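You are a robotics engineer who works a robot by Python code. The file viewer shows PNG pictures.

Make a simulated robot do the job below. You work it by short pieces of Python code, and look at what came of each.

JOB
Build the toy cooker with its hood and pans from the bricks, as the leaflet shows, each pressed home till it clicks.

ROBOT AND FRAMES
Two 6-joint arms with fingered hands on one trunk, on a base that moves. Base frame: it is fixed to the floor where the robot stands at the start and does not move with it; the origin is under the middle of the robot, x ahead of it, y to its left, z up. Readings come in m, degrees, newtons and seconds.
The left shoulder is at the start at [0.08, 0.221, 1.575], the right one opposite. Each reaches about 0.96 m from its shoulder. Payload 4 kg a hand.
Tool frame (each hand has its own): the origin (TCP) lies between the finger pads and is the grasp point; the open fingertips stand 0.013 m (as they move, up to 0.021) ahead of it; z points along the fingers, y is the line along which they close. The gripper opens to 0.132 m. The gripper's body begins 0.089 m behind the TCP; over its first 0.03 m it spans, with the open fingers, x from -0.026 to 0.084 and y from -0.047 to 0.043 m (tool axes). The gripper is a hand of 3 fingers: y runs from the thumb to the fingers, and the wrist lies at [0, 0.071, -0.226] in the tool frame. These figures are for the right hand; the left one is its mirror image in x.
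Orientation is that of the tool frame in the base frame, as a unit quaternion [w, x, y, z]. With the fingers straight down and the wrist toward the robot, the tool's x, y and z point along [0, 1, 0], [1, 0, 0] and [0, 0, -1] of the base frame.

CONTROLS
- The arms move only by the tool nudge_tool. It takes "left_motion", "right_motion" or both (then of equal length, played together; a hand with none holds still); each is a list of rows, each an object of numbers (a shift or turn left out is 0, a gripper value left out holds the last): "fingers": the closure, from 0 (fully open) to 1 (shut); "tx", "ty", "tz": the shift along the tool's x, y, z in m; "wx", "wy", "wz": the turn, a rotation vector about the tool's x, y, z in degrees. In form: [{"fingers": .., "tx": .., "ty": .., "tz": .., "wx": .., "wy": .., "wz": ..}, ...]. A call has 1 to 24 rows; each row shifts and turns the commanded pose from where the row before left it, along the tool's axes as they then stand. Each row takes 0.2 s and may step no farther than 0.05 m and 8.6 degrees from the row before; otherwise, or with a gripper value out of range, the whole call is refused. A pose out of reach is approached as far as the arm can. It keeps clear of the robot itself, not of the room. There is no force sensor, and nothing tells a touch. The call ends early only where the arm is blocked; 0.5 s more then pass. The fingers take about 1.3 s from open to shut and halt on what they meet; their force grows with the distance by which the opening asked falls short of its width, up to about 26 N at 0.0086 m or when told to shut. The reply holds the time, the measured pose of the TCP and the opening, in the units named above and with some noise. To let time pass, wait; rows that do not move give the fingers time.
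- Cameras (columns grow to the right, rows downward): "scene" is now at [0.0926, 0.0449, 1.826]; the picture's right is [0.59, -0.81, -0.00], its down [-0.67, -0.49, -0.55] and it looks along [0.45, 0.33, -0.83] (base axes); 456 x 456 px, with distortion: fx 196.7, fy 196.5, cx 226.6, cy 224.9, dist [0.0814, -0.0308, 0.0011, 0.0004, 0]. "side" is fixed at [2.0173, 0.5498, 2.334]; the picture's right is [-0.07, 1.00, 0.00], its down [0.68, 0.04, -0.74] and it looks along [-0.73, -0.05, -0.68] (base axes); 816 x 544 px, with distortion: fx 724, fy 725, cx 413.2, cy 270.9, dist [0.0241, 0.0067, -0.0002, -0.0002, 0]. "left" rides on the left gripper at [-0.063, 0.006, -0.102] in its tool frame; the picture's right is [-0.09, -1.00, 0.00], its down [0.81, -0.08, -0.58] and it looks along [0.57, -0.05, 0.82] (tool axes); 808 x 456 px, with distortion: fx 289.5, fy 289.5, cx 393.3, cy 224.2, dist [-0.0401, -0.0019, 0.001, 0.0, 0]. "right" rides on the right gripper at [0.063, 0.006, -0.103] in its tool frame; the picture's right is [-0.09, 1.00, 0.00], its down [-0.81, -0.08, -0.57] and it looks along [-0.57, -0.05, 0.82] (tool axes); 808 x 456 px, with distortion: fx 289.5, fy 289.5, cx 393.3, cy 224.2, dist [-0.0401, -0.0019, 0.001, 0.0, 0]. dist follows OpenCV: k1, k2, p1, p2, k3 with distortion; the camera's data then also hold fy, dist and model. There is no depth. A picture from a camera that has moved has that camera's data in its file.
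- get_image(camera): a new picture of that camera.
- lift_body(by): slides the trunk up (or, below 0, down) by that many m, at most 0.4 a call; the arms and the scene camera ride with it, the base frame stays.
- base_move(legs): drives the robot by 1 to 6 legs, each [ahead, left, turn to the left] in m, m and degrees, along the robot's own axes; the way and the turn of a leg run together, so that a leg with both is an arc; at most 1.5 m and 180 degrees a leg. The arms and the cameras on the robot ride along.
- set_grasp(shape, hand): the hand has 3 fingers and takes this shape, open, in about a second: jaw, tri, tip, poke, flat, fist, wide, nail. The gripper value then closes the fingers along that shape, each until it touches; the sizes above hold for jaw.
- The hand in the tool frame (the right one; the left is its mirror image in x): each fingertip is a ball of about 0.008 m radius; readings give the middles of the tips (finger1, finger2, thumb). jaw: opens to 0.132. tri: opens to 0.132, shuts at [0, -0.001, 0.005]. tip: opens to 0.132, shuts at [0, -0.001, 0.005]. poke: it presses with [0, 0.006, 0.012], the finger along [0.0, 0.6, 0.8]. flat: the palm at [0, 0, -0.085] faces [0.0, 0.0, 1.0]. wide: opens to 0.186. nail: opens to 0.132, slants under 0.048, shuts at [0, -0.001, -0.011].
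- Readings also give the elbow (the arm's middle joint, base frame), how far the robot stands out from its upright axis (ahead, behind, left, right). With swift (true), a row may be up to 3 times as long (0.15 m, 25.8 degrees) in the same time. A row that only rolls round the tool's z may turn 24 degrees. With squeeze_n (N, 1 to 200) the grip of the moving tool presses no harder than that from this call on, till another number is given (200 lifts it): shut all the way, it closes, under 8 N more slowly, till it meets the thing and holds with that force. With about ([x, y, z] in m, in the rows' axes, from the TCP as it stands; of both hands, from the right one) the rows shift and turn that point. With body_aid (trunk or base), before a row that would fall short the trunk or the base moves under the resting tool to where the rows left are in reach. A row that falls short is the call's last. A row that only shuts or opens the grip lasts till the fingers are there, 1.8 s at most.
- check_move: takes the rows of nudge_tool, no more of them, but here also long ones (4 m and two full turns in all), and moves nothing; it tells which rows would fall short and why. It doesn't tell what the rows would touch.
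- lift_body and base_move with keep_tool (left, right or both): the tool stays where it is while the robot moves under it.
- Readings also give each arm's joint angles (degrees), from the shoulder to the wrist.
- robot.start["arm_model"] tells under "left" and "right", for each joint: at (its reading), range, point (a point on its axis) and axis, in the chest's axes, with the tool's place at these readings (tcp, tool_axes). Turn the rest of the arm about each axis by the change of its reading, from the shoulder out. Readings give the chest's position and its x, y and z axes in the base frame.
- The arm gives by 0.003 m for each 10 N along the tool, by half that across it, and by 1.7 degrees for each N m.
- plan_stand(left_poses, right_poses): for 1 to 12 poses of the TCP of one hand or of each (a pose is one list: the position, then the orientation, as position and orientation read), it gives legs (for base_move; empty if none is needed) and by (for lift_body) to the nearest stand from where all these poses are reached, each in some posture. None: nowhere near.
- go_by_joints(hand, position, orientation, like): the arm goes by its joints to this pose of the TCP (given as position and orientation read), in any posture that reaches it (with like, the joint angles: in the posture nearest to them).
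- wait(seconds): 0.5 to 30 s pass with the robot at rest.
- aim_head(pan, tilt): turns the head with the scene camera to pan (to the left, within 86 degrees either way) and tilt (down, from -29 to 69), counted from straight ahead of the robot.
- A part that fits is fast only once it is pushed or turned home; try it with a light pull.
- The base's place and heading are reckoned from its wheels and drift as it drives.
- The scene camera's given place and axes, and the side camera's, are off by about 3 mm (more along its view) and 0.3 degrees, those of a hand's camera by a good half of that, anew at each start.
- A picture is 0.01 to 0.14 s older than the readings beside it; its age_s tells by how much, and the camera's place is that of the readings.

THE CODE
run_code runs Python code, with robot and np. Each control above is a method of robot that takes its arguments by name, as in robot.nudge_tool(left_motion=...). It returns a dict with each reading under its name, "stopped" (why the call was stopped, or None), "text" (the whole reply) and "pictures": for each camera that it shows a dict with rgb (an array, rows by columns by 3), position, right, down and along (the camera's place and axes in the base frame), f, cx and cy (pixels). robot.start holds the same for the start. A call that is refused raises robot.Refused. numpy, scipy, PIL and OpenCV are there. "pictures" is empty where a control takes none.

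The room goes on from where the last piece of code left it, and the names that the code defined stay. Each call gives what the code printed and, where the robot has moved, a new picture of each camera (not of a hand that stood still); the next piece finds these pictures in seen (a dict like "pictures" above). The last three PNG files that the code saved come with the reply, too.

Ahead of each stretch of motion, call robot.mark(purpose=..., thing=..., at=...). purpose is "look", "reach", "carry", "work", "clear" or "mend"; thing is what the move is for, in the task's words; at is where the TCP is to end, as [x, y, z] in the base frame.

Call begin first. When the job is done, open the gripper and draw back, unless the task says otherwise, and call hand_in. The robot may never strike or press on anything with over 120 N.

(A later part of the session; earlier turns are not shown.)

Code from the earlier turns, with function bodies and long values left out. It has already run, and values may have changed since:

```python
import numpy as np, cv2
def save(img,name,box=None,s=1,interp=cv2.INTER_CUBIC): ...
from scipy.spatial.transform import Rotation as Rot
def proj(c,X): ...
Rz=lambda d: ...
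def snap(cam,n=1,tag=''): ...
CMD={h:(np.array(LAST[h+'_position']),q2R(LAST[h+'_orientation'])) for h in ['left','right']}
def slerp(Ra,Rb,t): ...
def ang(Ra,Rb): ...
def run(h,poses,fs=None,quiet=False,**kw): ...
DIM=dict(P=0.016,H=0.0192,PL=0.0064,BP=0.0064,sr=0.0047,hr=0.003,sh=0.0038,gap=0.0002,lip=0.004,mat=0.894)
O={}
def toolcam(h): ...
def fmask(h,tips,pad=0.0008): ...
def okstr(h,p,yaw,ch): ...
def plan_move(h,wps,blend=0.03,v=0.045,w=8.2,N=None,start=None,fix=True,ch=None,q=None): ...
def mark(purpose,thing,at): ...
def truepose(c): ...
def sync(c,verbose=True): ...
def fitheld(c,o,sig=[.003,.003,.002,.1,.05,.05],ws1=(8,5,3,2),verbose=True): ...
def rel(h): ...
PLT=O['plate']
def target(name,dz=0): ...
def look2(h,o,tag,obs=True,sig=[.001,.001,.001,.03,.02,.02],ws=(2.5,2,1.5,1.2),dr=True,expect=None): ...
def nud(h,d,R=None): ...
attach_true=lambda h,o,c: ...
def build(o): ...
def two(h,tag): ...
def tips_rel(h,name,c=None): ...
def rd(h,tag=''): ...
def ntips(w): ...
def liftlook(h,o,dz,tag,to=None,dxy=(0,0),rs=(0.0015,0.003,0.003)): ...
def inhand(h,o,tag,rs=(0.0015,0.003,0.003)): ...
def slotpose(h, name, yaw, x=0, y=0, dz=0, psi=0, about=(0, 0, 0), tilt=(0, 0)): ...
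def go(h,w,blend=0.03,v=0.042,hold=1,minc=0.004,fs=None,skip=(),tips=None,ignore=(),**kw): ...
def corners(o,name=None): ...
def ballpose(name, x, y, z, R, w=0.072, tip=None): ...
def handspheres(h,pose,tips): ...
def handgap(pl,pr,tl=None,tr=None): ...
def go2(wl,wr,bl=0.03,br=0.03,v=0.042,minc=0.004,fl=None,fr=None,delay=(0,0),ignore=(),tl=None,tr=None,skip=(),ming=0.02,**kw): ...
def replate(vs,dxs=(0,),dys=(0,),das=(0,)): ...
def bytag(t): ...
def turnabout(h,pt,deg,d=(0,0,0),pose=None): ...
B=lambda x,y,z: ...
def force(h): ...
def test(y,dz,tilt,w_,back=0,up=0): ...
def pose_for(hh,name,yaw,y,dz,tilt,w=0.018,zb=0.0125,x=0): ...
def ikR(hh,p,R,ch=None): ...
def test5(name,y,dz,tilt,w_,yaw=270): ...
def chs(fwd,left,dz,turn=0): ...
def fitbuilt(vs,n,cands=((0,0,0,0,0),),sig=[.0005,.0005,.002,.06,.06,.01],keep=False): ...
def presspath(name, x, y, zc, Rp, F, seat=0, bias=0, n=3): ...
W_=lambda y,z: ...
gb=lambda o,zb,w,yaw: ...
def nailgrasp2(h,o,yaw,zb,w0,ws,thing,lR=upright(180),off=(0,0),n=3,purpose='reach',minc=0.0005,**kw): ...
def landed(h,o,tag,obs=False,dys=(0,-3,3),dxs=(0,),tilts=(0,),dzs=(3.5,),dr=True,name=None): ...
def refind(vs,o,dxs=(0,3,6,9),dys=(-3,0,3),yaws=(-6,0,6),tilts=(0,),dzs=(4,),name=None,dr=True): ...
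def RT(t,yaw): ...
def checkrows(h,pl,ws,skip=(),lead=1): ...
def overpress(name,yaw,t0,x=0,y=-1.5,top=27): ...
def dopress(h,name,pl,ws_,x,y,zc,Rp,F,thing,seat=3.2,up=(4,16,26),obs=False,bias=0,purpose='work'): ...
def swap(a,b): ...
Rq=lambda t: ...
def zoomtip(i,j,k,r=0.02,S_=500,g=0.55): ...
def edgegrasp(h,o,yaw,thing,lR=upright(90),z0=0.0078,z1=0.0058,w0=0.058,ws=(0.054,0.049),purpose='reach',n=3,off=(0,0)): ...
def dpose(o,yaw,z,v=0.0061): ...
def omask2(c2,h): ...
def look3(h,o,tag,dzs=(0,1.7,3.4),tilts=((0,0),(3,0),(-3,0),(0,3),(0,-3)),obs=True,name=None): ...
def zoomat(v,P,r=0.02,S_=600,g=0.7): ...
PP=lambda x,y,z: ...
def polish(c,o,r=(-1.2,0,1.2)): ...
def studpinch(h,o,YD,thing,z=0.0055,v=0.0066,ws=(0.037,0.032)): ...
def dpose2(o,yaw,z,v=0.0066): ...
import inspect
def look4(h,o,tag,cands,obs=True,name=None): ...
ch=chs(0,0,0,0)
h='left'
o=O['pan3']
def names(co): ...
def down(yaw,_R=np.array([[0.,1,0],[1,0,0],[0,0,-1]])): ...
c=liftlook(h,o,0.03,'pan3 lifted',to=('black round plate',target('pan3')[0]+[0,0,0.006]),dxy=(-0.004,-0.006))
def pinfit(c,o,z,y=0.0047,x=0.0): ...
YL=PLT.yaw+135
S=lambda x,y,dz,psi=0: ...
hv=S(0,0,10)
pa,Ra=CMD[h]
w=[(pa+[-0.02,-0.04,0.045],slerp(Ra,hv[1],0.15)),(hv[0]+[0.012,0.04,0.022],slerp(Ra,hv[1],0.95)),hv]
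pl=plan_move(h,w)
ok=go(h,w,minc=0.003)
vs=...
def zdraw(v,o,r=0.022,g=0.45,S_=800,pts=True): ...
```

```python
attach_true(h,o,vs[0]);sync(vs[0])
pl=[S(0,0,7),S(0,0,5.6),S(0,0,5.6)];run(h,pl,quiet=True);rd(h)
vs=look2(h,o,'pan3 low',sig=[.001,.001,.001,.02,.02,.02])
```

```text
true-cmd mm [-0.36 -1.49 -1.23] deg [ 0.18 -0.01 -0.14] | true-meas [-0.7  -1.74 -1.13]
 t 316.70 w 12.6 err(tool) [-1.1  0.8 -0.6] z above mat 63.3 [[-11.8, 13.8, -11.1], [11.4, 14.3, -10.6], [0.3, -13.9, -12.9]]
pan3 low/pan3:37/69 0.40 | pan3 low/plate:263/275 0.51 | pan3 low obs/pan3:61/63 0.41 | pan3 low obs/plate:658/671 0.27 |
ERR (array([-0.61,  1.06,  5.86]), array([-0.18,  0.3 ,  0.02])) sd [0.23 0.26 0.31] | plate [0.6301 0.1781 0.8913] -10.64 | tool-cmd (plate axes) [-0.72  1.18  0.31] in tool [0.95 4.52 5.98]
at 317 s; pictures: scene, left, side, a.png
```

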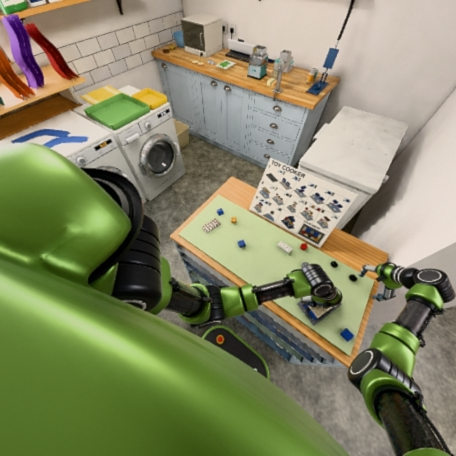

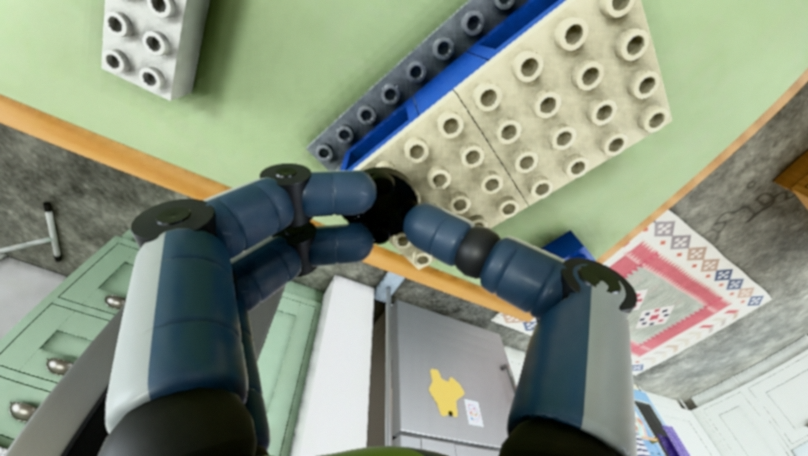

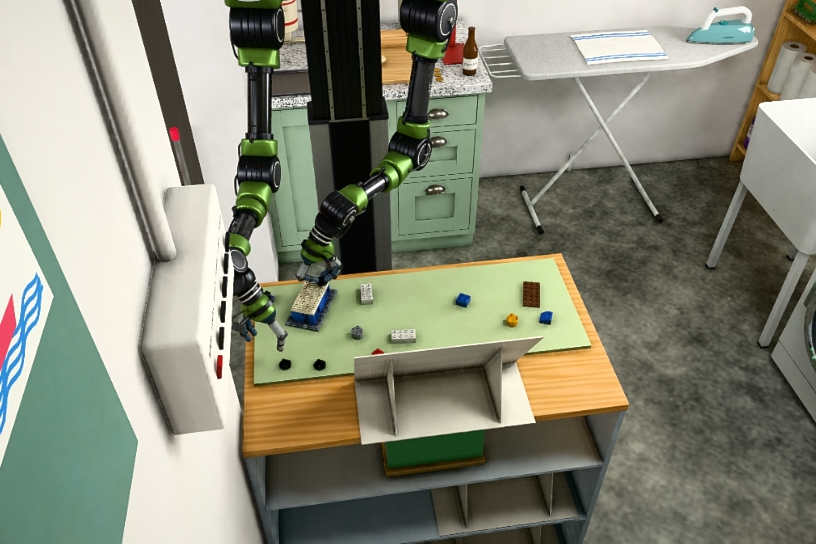

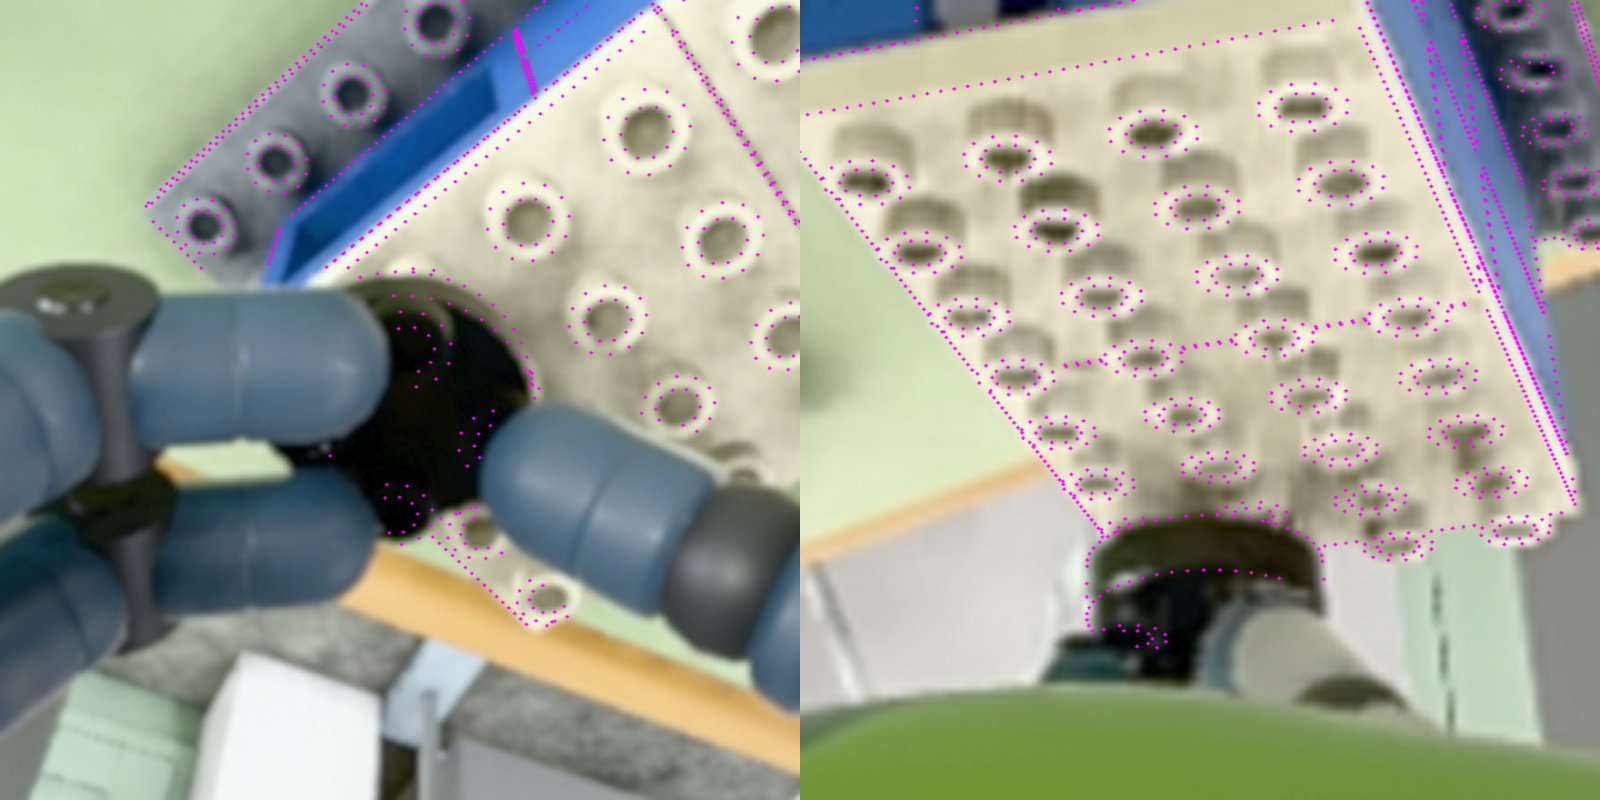

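```python
attach_true(h,o,vs[0]);sync(vs[0])
pl=[S(-0.1,0.15,5.2),S(-0.1,0.15,4.6),S(-0.1,0.15,3.2)];run(h,pl,quiet=True);rd(h)
vs=look2(h,o,'pan3 set',sig=[.001,.001,.001,.02,.02,.02])
```

```text
true-cmd mm [-0.49  1.29  0.31] deg [-0.34  0.18 -0.05] | true-meas [-0.89  0.   -0.26]
 t 317.80 w 12.6 err(tool) [-0.5  0.7 -1.8] z above mat 62.2 [[-11.8, 13.8, -11.1], [11.4, 14.3, -10.6], [0.3, -13.9, -12.9]]
pan3 set/pan3:34/66 0.48 | pan3 set/plate:266/275 0.52 | pan3 set obs/pan3:45/45 0.29 | pan3 set obs/plate:654/671 0.30 |
ERR (array([-0.27,  0.68,  4.42]), array([0.5 , 0.37, 0.02])) sd [0.24 0.29 0.34] | plate [0.63   0.1781 0.8913] -10.67 | tool-cmd (plate axes) [-0.04  0.29  1.12] in tool [0.9  4.82 5.9 ]
at 318 s; pictures: scene, side, a.png
```

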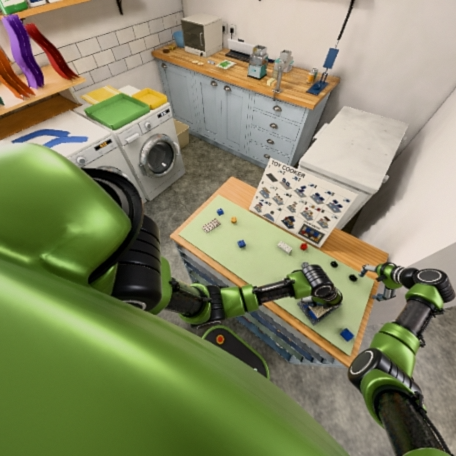

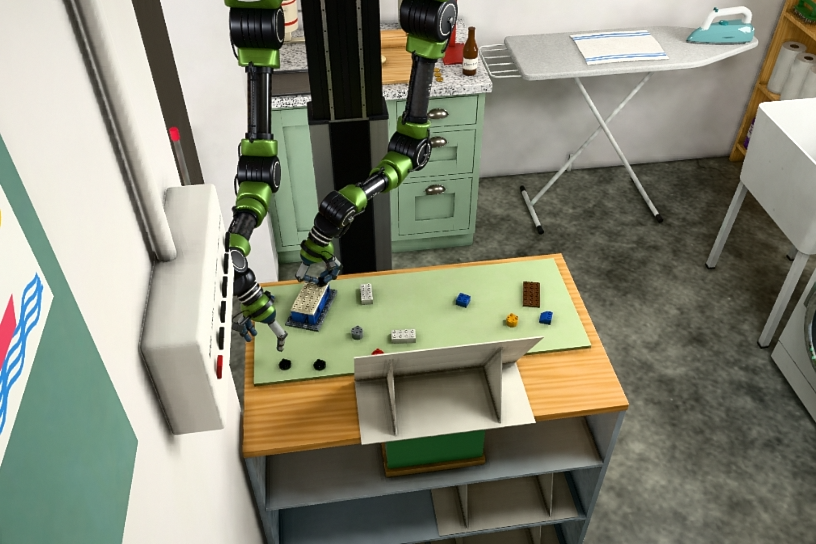

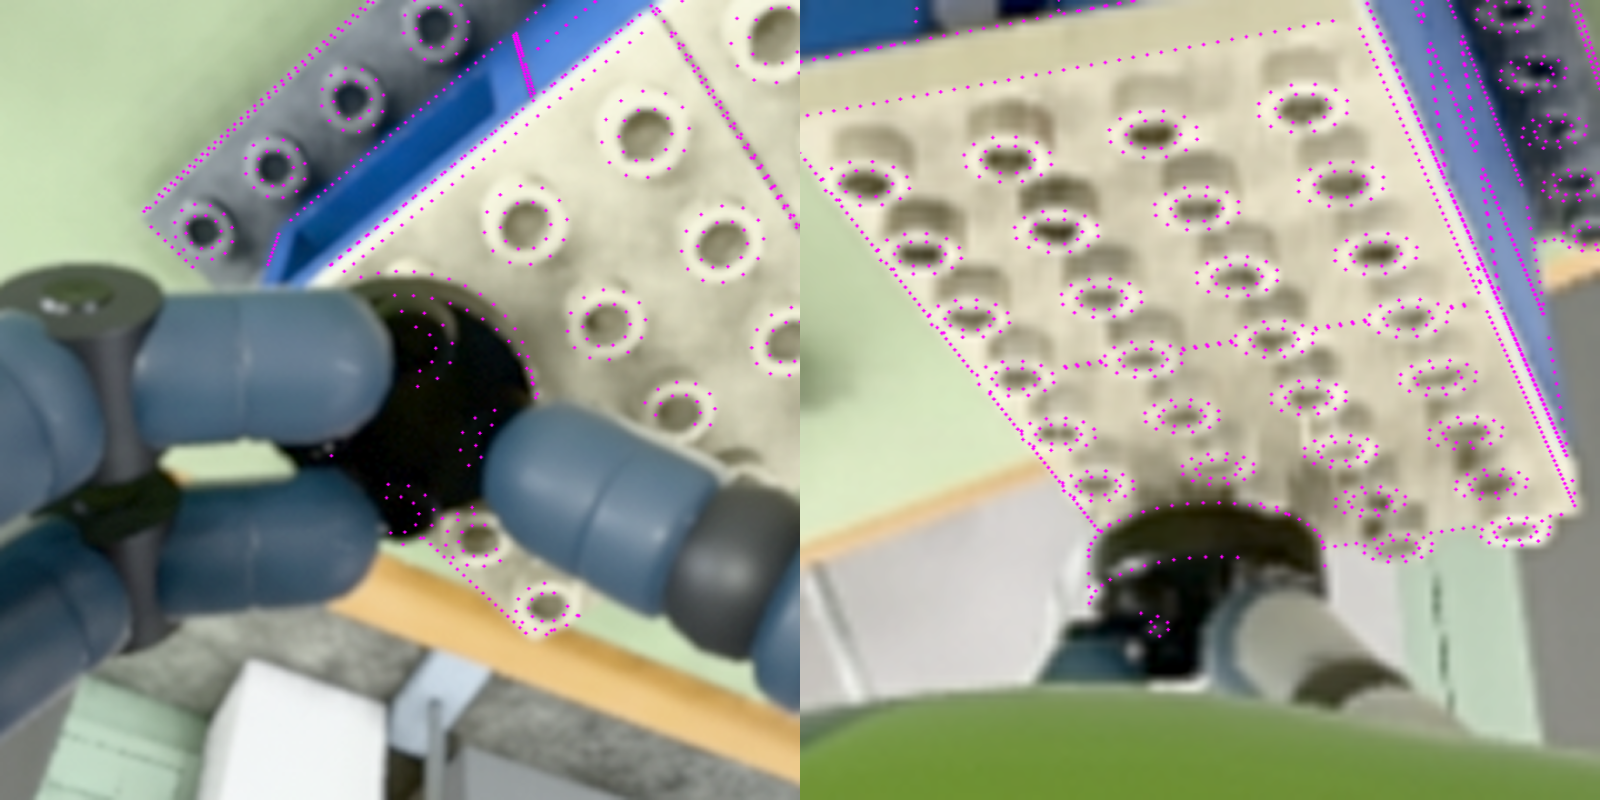

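```python
pl=[nud(h,[0.2,-0.6,0.6]),nud(h,[0.25,-0.7,0.5]),nud(h,[0.25,-0.6,-2])];run(h,pl,quiet=True);rd(h)
vs=look2(h,o,'pan3 set2',sig=[.001,.001,.001,.02,.02,.02])
```

```text
t 318.80 w 12.6 err(tool) [-0.6 -0.8 -2.3] z above mat 60.7 [[-11.8, 13.8, -11.1], [11.4, 14.3, -10.6], [0.3, -13.9, -12.9]]
pan3 set2/pan3:37/66 0.47 | pan3 set2/plate:267/271 0.40 | pan3 set2 obs/pan3:38/44 0.32 | pan3 set2 obs/plate:653/670 0.29 |
ERR (array([ 0.21, -0.28,  3.43]), array([ 0.19,  0.38, -0.21])) sd [0.25 0.28 0.37] | plate [0.6306 0.1778 0.8913] -10.56 | tool-cmd (plate axes) [ 0.7  -0.28  2.25] in tool [0.92 4.68 6.02]
at 319 s; pictures: scene, side, a.png
```

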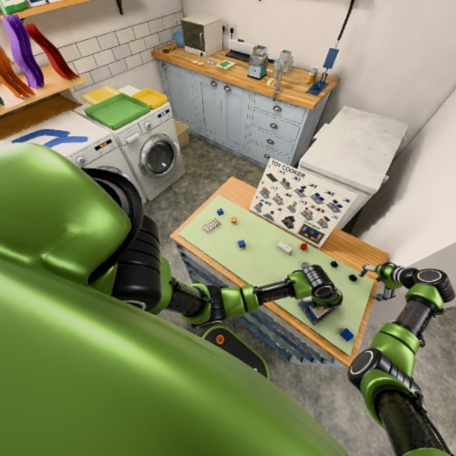

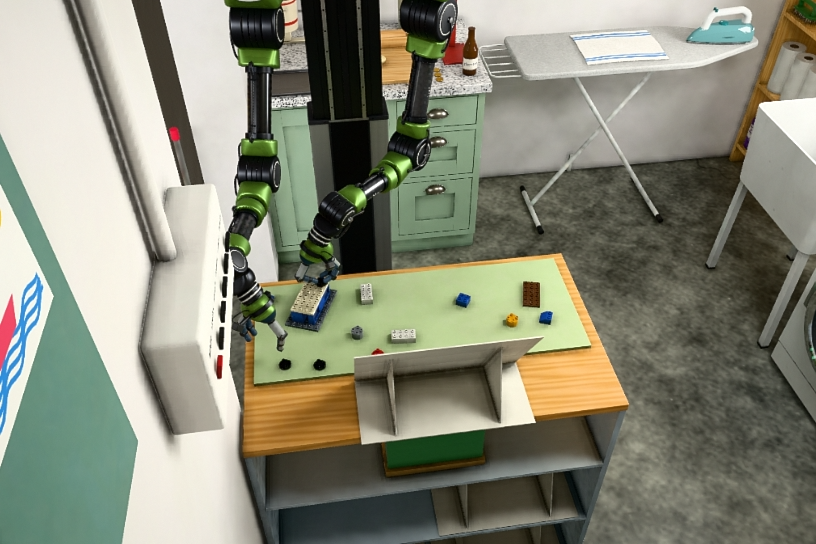

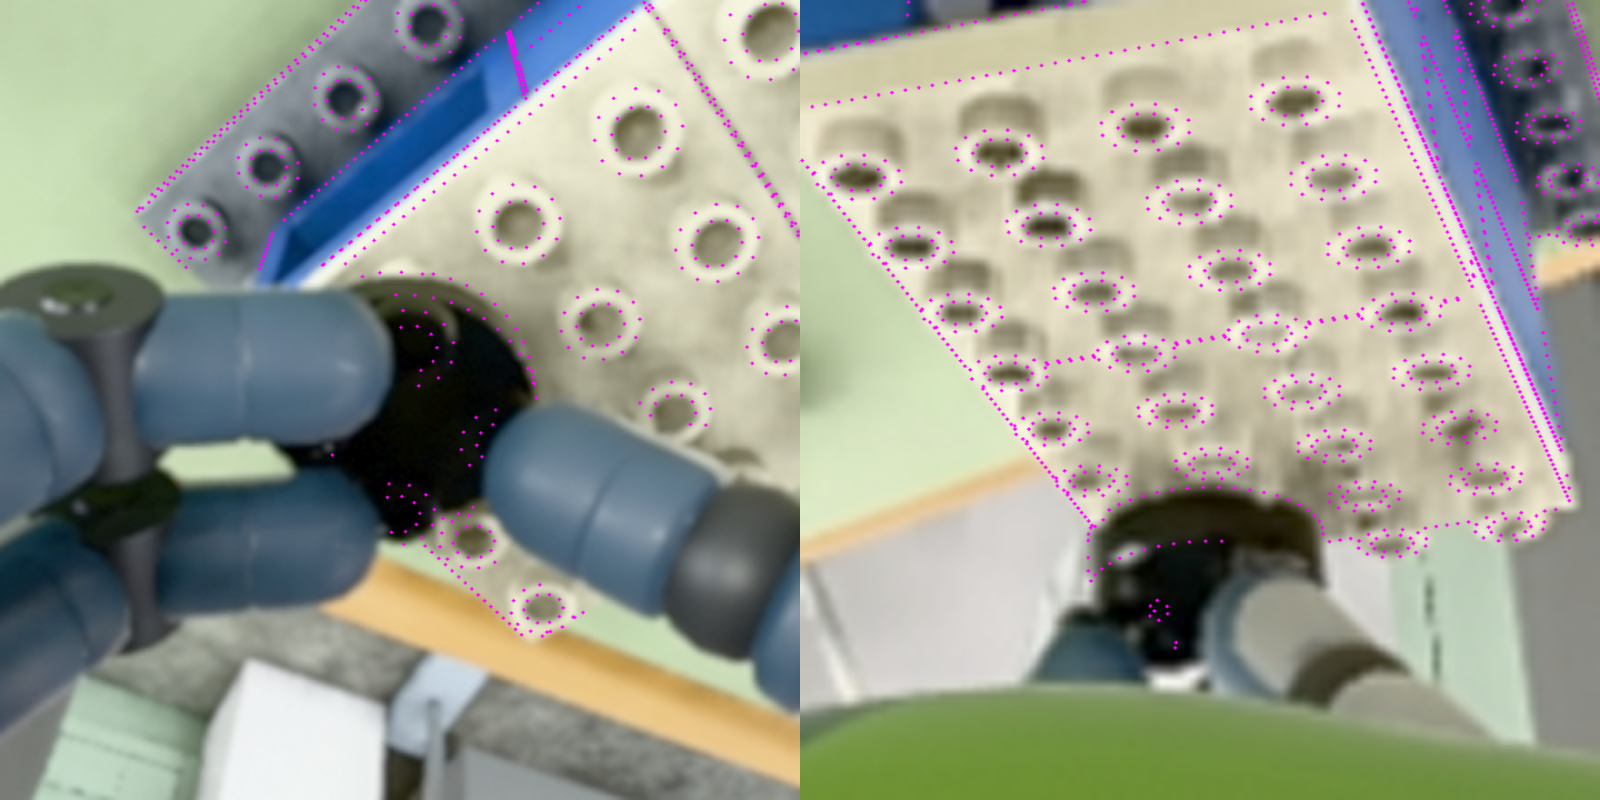

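```python
pl=[nud(h,[0,0,-d]) for d in (4,8,11.5,13.2)]
mark('work','black round plate',pl[-1][0]);run(h,pl,quiet=True);rd(h);print('F',force(h))
vs=two(h,'pan3 pressed');build(o);replate(vs)
fitbuilt(vs,'pan3',[(0,0,0,0,0),(0,3.2,0,0,0),(0,1.6,4,4,0),(0,1.6,-4,-4,0)],sig=[.0002,.0002,.003,.08,.08,.004],keep=True)
save(np.concatenate([np.concatenate([zdraw(v,o,pts=q,S_=700,g=0.6,r=0.028) for v in vs],1) for q in (False,True)],0),'a.png')
```

```text
t 320.10 w 15.1 err(tool) [ -0.6  -1.1 -12.7] z above mat 57.9 [[-12.1, 14.9, -12.4], [12.1, 16.3, -12.4], [-0.7, -13.1, -13.2]]
F 42.38391143980169
search plate 0.68 [0.6309 0.1772 0.8913] -10.4
plate [0.6307 0.1775 0.8913] -10.5 score 0.70
  cand (0, 0, 0, 0, 0) (array([0.01, 0.  , 0.99]), array([ 2.45,  2.04, -0.  ])) score 0.52
  cand (0, 3.2, 0, 0, 0) (array([-0.01, -0.03,  1.82]), array([ 1.51,  3.32, -0.  ])) score 0.50
  cand (0, 1.6, 4, 4, 0) (array([0.01, 0.01, 1.18]), array([2.83, 2.36, 0.  ])) score 0.51
  cand (0, 1.6, -4, -4, 0) (array([0.02, 0.01, 1.11]), array([ 2.46,  2.1 , -0.  ])) score 0.51
best pan3 (array([0.01, 0.  , 0.99]), array([ 2.45,  2.04, -0.  ]))
at 320 s; pictures: scene, left, side, a.png
```

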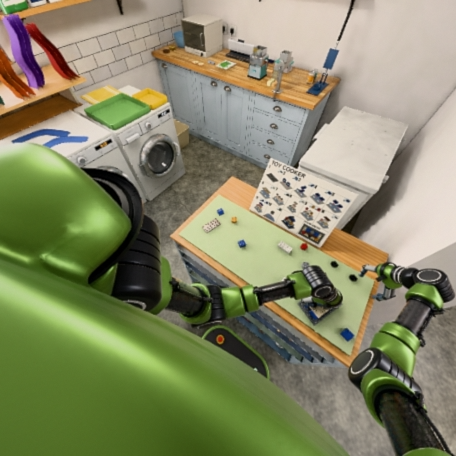

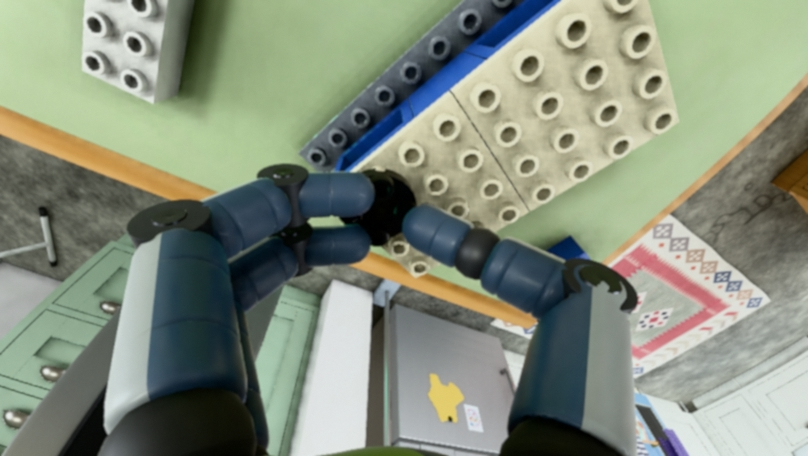

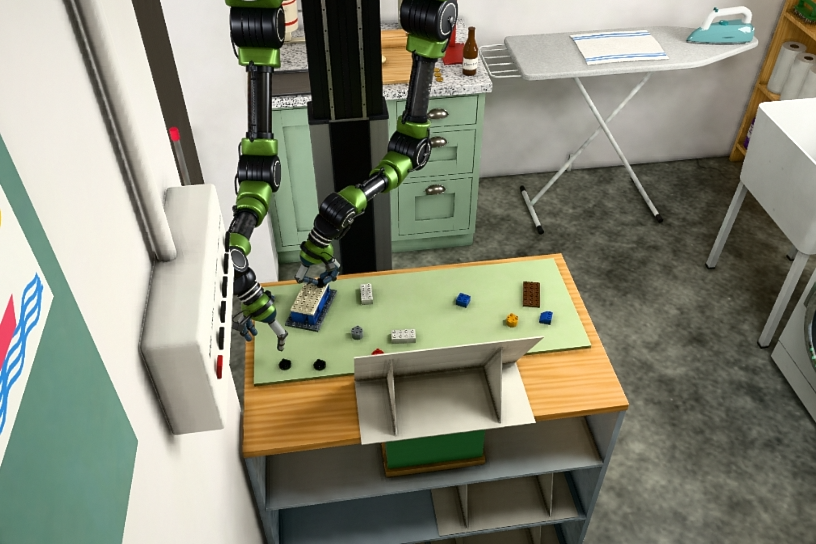

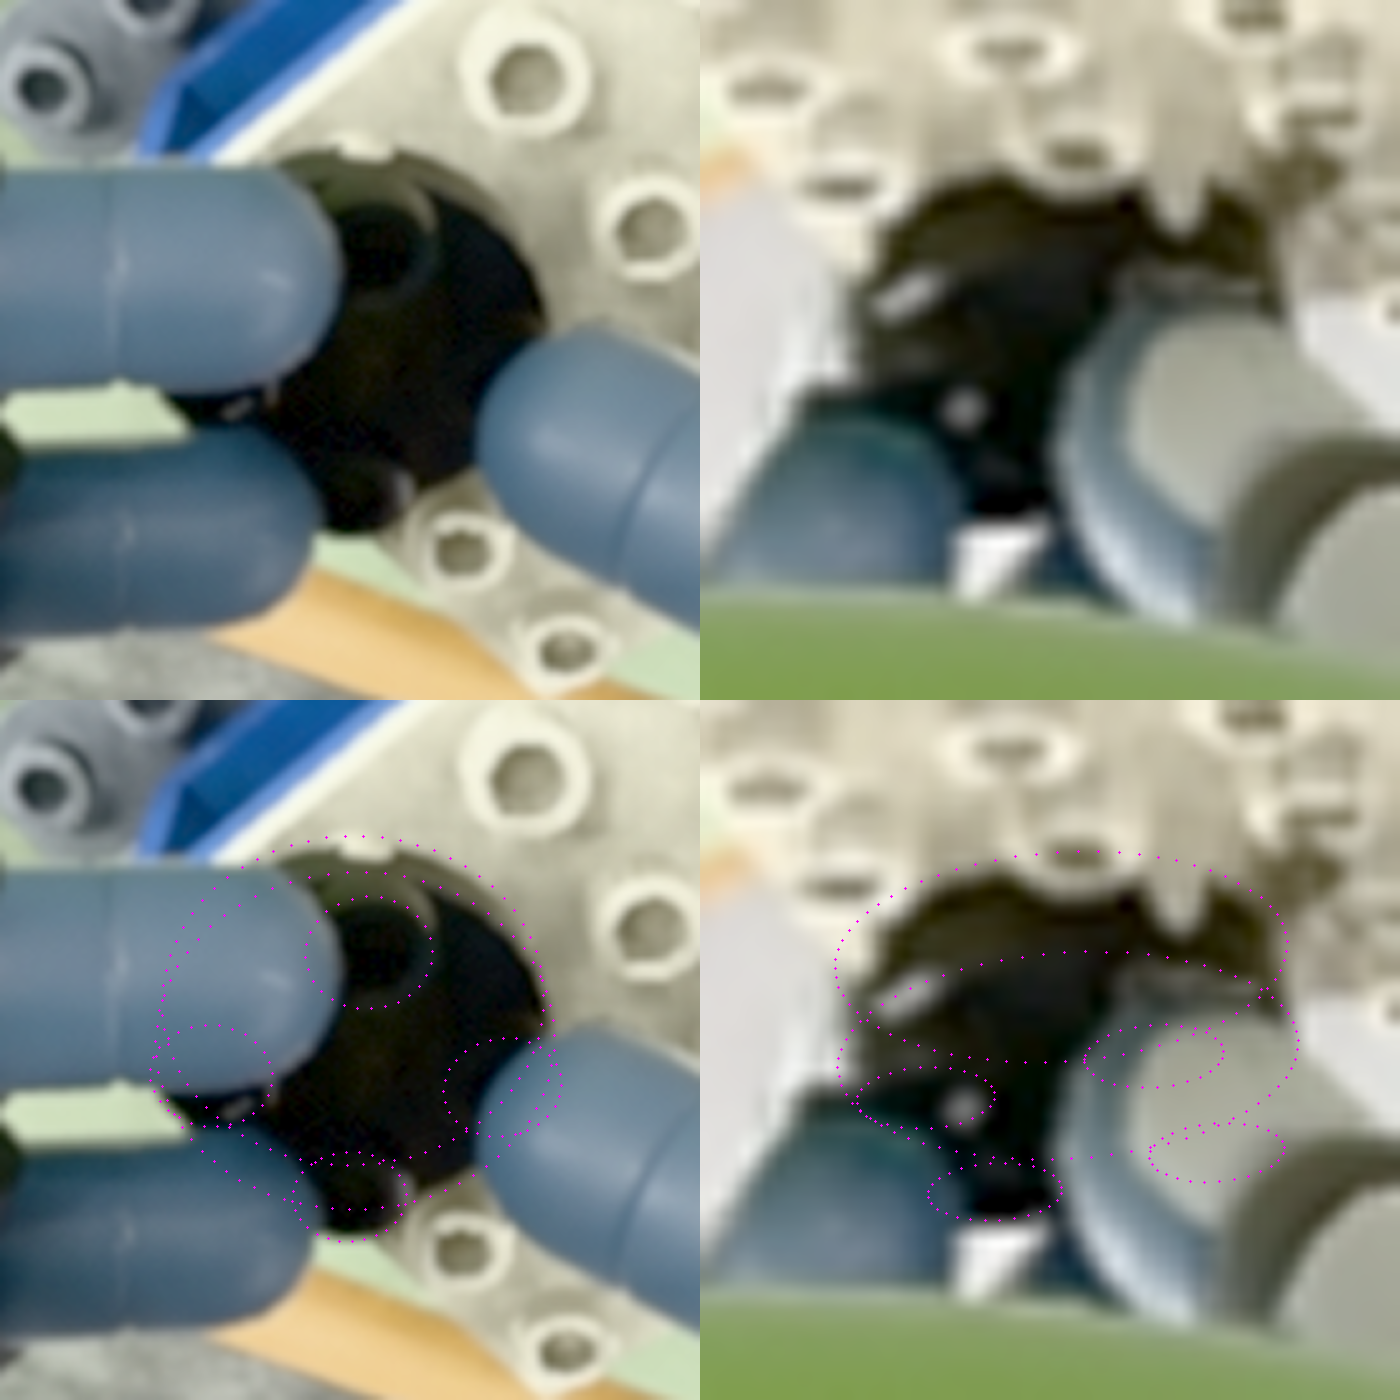

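```python
tips_rel(h,'pan3',vs[0]);p_,R_t=truepose(vs[0]);print('tcp rel slot',(PLT.R.T@(p_-target('pan3')[0])*1000).round(2),np.degrees(Rot.from_matrix(R_t@down(YL).T).as_rotvec()).round(2))
build(o)
save(np.concatenate([np.concatenate([zdraw(v,o,pts=q,S_=700,g=1.0,r=0.024) for v in vs],1) for q in (False,True)],0),'a.png')
```

```text
tips rel slot [array([ 2.3, 15.6, 17.4]), array([-15.8,  -0.6,  17.3]), array([ 14.1, -12.3,  18.5])]
tcp rel slot [ 4.46 -3.57  5.16] [-0.42 -0.68  0.32]
at 320 s; pictures: a.png
```

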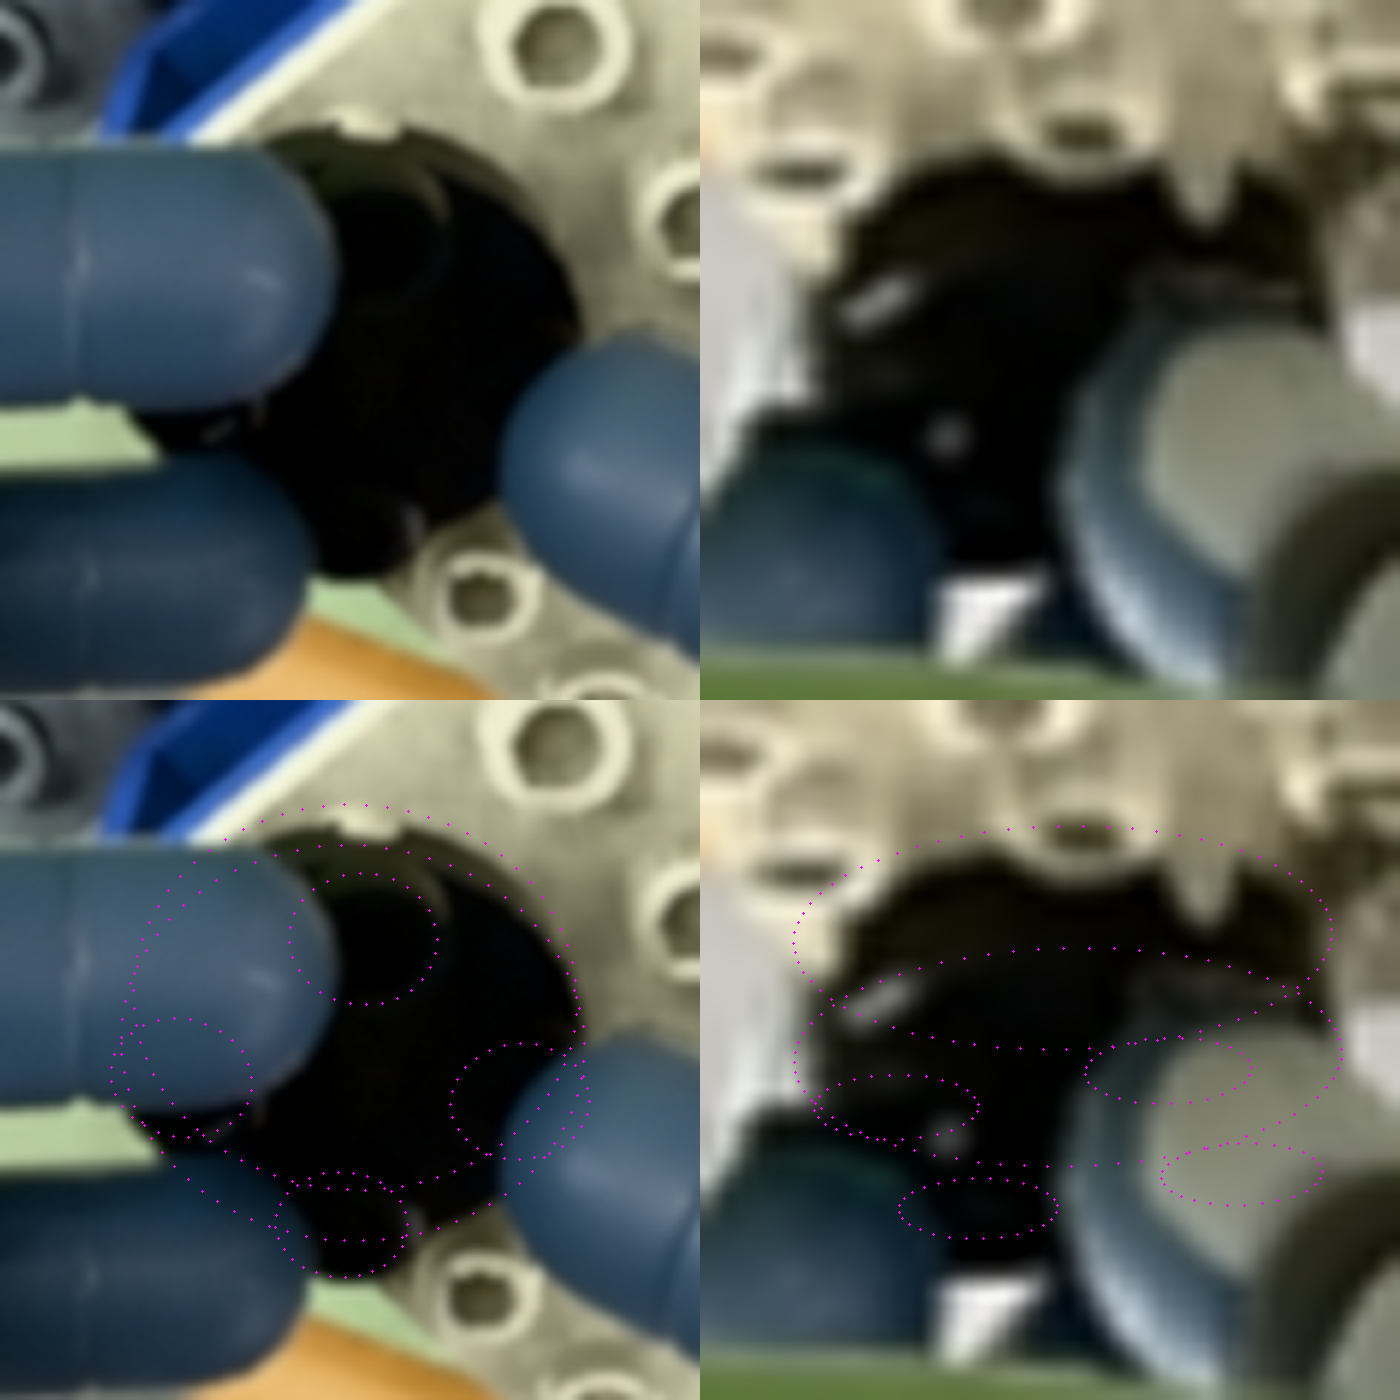

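```python
ty=PLT.R.T@CMD[h][1][:,1]
pl=[nud(h,np.array([0,0,-d])-ty*d*0.2) for d in (2.5,5)]
run(h,pl,quiet=True);rd(h);print('F',force(h))
vs=two(h,'pan3 pressed2');replate(vs);tips_rel(h,'pan3',vs[0])
fitbuilt(vs,'pan3',[(0,0,0,0,0),(0,1.6,0,0,0)],sig=[.0002,.0002,.003,.03,.03,.004])
save(np.concatenate([np.concatenate([zdraw(v,o,pts=q,S_=700,g=0.8,r=0.024) for v in vs],1) for q in (False,True)],0),'a.png')
```

```text
t 320.80 w 15.2 err(tool) [  0.   -1.1 -15.5] z above mat 55.7 [[-11.4, 16.5, -12.1], [11.8, 15.8, -12.0], [-0.1, -13.3, -14.1]]
F 51.6889485672678
search plate 0.6 [0.6311 0.1774 0.8913] -10.5
plate [0.6308 0.1777 0.8913] -10.51 score 0.72
tips rel slot [array([ 0.9, 15.9, 16. ]), array([-15. ,  -1. ,  15.8]), array([ 14. , -13.1,  18.4])]
  cand (0, 0, 0, 0, 0) (array([-0.03,  0.02, -0.03]), array([-0.08, -0.23,  0.  ])) score 0.71
  cand (0, 1.6, 0, 0, 0) (array([-0.02,  0.02, -0.01]), array([-0.11, -0.23,  0.  ])) score 0.71
best pan3 (array([-0.02,  0.02, -0.01]), array([-0.11, -0.23,  0.  ]))
at 321 s; pictures: scene, side, a.png
```

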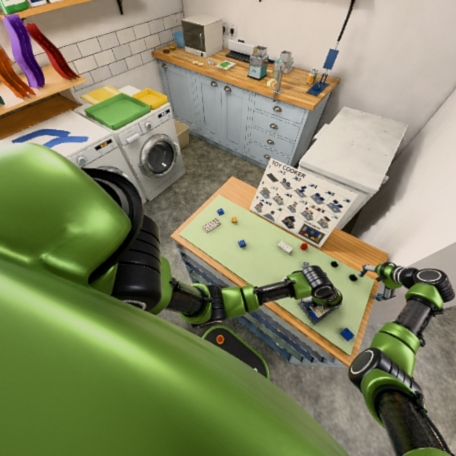

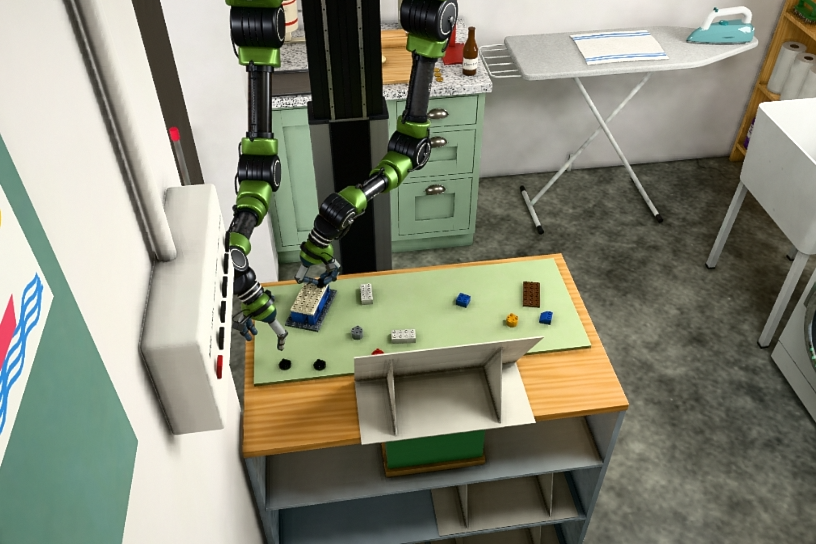

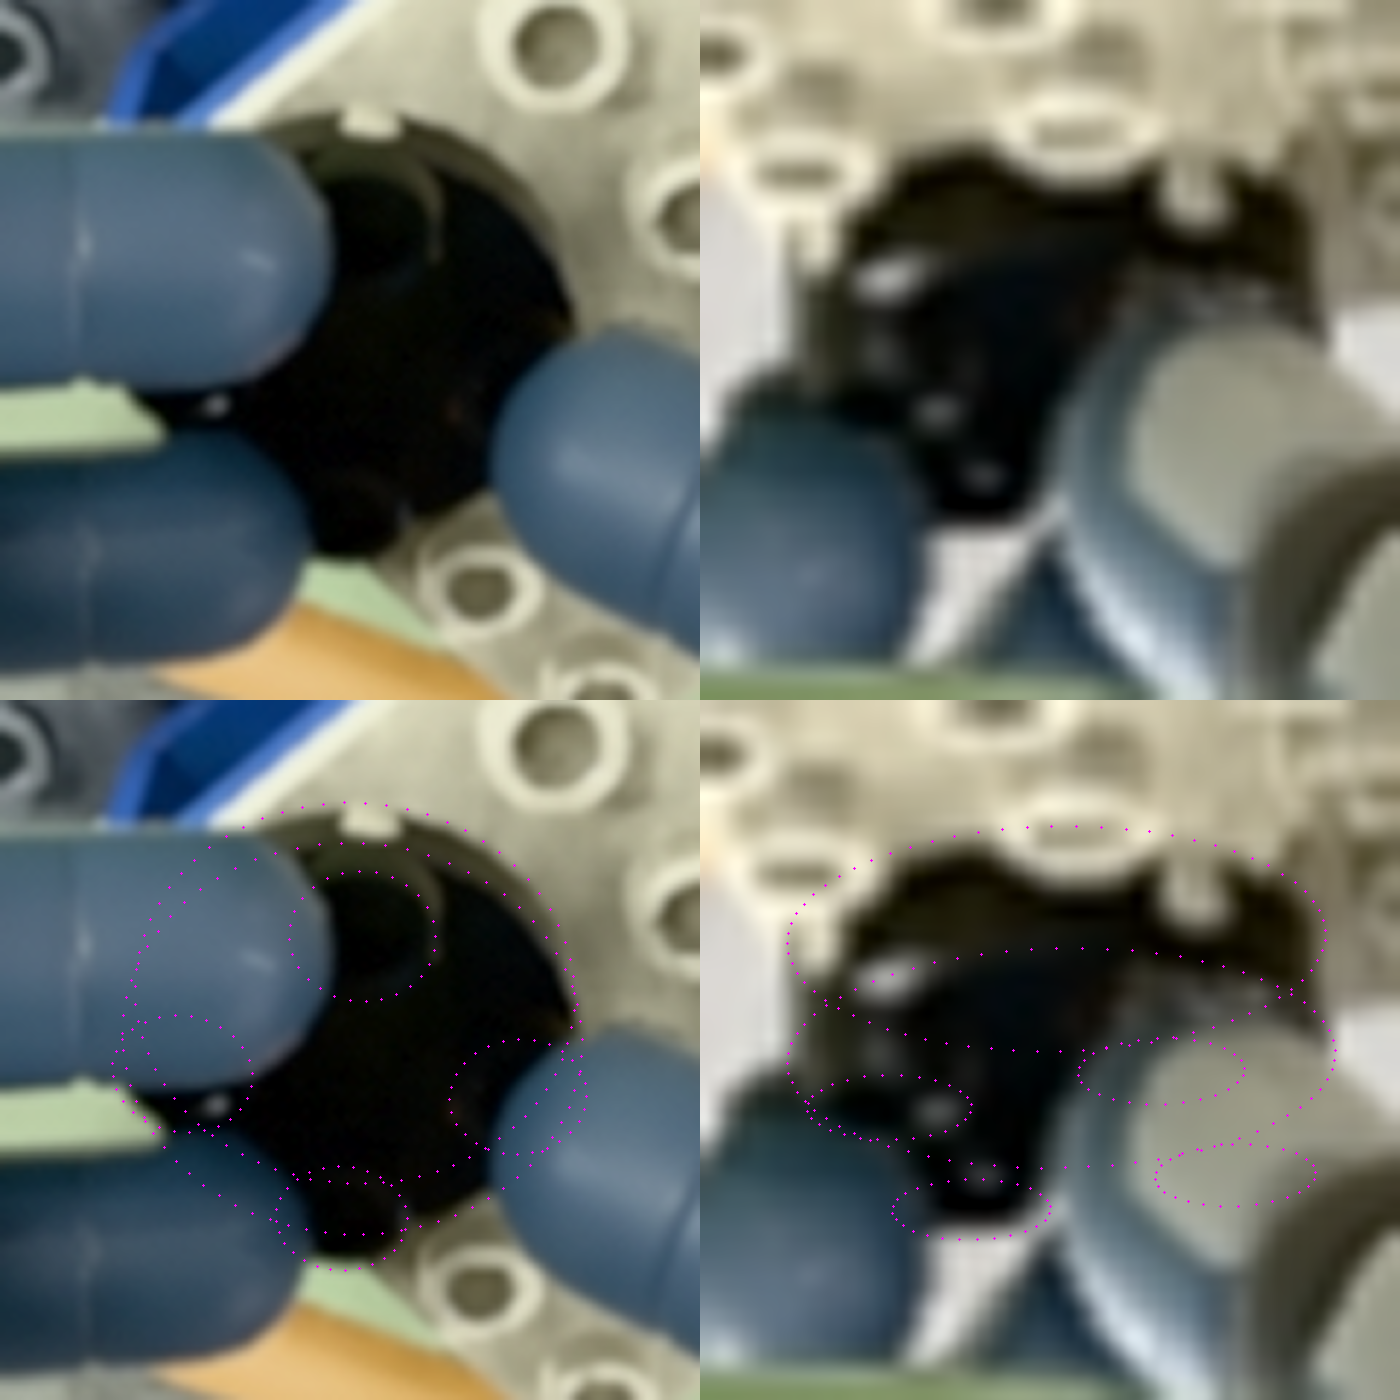

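```python
print(toolcam('left').keys())
def vis(hh,pose,w,pts):
    tc=toolcam(hh);m=fmask(hh,ntips(w));P=(np.array(pts)-pose[0])@pose[1];u=proj(tc,P);dt=cv2.distanceTransform((~m.astype(bool)).astype(np.uint8),cv2.DIST_L2,3)
    out=[]
    for (a,b) in u:
        out.append(min(dt[int(b),int(a)],a,b,807-a,455-b) if 0<=a<808 and 0<=b<456 else -1)
    return np.array(out),u
pts=[target(n)[0]+[0,0,0.008] for n in('pan1','pan2')]
YR=PLT.yaw+225
rp=[(target(n)[0]+[0,0,0.008],down(YR)) for n in('pan1','pan2')]
w1=O['wh1']
for dz in(0.06,0.09,0.12):
  for dx,dy in((0,0),(0.03,0),(0.0,0.03),(0.03,0.03)):
    for yw in(145,153):
        ps=(w1.p+[dx,dy,dz],down(yw));d,u=vis('left',ps,0.018,pts);g=handgap([ps]*2,rp,ntips(0.018),ntips(0.013))[0]
        print(dz,dx,dy,yw,d.round(),u.round().tolist(),'gap %.3f'%g,okstr('left',ps[0],yw,ch))
```

```text
dict_keys(['position', 'right', 'down', 'along', 'f', 'cx', 'cy', 'fy', 'dist', 'model', 'age_s', 'rgb'])
0.06 0 0 145 [8. 0.] [[670.0, 307.0], [585.0, 326.0]] gap 0.048  145[101, -61, 158] 
0.06 0 0 153 [0. 0.] [[634.0, 331.0], [556.0, 342.0]] gap 0.048  153[101, -59, 169] 
0.06 0.03 0 145 [0. 1.] [[616.0, 325.0], [536.0, 342.0]] gap 0.038  145[ 96, -61, 157] 
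0.06 0.03 0 153 [ 0. 24.] [[584.0, 343.0], [508.0, 353.0]] gap 0.038  153[ 96, -59, 167] 
0.06 0.0 0.03 145 [4. 0.] [[668.0, 334.0], [592.0, 350.0]] gap 0.075  145[102, -62, 153] 
0.06 0.0 0.03 153 [0. 0.] [[629.0, 355.0], [558.0, 365.0]] gap 0.075  153[102, -60, 164] 
0.06 0.03 0.03 145 [0. 0.] [[620.0, 348.0], [546.0, 363.0]] gap 0.068  145[ 97, -62, 152] 
0.06 0.03 0.03 153 [ 0. 12.] [[584.0, 365.0], [514.0, 374.0]] gap 0.068  153[ 98, -60, 163] 
0.09 0 0 145 [0. 0.] [[636.0, 271.0], [562.0, 289.0]] gap 0.041  145[105, -66, 160] 
0.09 0 0 153 [0. 0.] [[606.0, 294.0], [537.0, 304.0]] gap 0.047  153[106, -64, 170] 
0.09 0.03 0 145 [0. 0.] [[590.0, 287.0], [519.0, 304.0]] gap 0.042  145[100, -65, 158] 
0.09 0.03 0 153 [ 0. 14.] [[563.0, 305.0], [495.0, 314.0]] gap 0.042  153[101, -64, 168] 
0.09 0.0 0.03 145 [0. 0.] [[638.0, 297.0], [570.0, 313.0]] gap 0.069  145[106, -67, 155] 
0.09 0.0 0.03 153 [0. 0.] [[604.0, 319.0], [541.0, 327.0]] gap 0.076  153[107, -65, 165] 
0.09 0.03 0.03 145 [0. 5.] [[595.0, 312.0], [529.0, 326.0]] gap 0.070  145[102, -67, 154] 
0.09 0.03 0.03 153 [ 0. 29.] [[564.0, 328.0], [502.0, 337.0]] gap 0.070  153[102, -65, 164] 
0.12 0 0 145 [16.  0.] [[609.0, 243.0], [544.0, 259.0]] gap 0.034  145[110, -71, 161] 
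0.12 0 0 153 [0. 0.] [[584.0, 265.0], [522.0, 274.0]] gap 0.041  153[110, -69, 170] 
0.12 0.03 0 145 [0. 0.] [[568.0, 258.0], [506.0, 273.0]] gap 0.036  145[105, -70, 159] 
0.12 0.03 0 153 [0. 0.] [[545.0, 275.0], [484.0, 284.0]] gap 0.045  153[105, -69, 169] 
0.12 0.0 0.03 145 [0. 0.] [[613.0, 268.0], [552.0, 283.0]] gap 0.064  145[111, -72, 156] 
0.12 0.0 0.03 153 [0. 0.] [[584.0, 289.0], [526.0, 297.0]] gap 0.071  153[111, -70, 166] 
0.12 0.03 0.03 145 [0. 0.] [[575.0, 282.0], [516.0, 295.0]] gap 0.066  145[106, -71, 155] 
0.12 0.03 0.03 153 [0. 9.] [[547.0, 298.0], [491.0, 306.0]] gap 0.074  153[106, -69, 165]
at 321 s; pictures: none, as the robot has not moved
```

```python
res=[]
for dz in(0.04,0.07,0.10,0.14,0.17):
  for dx in(-0.06,-0.03,0,0.03,0.06,0.09):
   for dy in(-0.02,0,0.03):
    for yw in(125,135,145,153):
        ps=(w1.p+[dx,dy,dz],down(yw));d,u=vis('left',ps,0.018,pts)
        if d.min()>18:
            g=handgap([ps]*2,rp,ntips(0.018),ntips(0.013))[0]
            if g>0.03: res.append((np.linalg.norm([dx,dy,dz-0.05])+abs(yw-145)*0.002,dx,dy,dz,yw,d.round(),u.round().tolist(),round(g,3)))
for r_ in sorted(res,key=lambda a:a[0])[:14]: print(r_)
```

```text
(np.float64(0.056055512754639894), -0.03, 0, 0.07, 135, array([50., 24.]), [[757.0, 230.0], [665.0, 264.0]], np.float64(0.051))
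(np.float64(0.061231056256176614), -0.03, -0.02, 0.07, 135, array([51., 36.]), [[756.0, 205.0], [658.0, 243.0]], np.float64(0.037))
(np.float64(0.06324555320336758), -0.06, 0, 0.07, 145, array([43., 29.]), [[764.0, 256.0], [680.0, 278.0]], np.float64(0.068))
(np.float64(0.066332495807108), -0.06, -0.02, 0.07, 145, array([37., 41.]), [[770.0, 232.0], [682.0, 255.0]], np.float64(0.054))
(np.float64(0.07810249675906655), -0.06, 0, 0.1, 145, array([87., 27.]), [[720.0, 226.0], [646.0, 245.0]], np.float64(0.058))
(np.float64(0.078309518948453), -0.03, 0, 0.1, 135, array([96., 34.]), [[711.0, 201.0], [630.0, 232.0]], np.float64(0.04))
(np.float64(0.08003124237432849), -0.06, -0.02, 0.04, 153, array([28., 26.]), [[779.0, 311.0], [691.0, 327.0]], np.float64(0.068))
(np.float64(0.0806225774829855), -0.06, -0.02, 0.1, 145, array([84., 47.]), [[723.0, 203.0], [644.0, 224.0]], np.float64(0.043))
(np.float64(0.09219544457292887), 0.09, 0, 0.07, 145, array([21., 74.], dtype=float32), [[514.0, 341.0], [445.0, 354.0]], np.float64(0.039))
(np.float64(0.09810249675906656), -0.06, 0, 0.1, 135, array([45., 78.]), [[762.0, 173.0], [680.0, 207.0]], np.float64(0.056))
(np.float64(0.09830951894845301), -0.03, 0, 0.1, 125, array([61., 81.]), [[746.0, 148.0], [660.0, 195.0]], np.float64(0.038))
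(np.float64(0.1006225774829855), -0.06, -0.02, 0.1, 135, array([46., 97.]), [[761.0, 148.0], [674.0, 184.0]], np.float64(0.042))
(np.float64(0.10366600265340756), -0.06, 0.03, 0.1, 135, array([44., 57.]), [[763.0, 207.0], [687.0, 237.0]], np.float64(0.08))
(np.float64(0.10557438524302001), -0.03, 0.03, 0.1, 125, array([49., 63.]), [[758.0, 180.0], [677.0, 222.0]], np.float64(0.063))
at 321 s; pictures: none, as the robot has not moved
```

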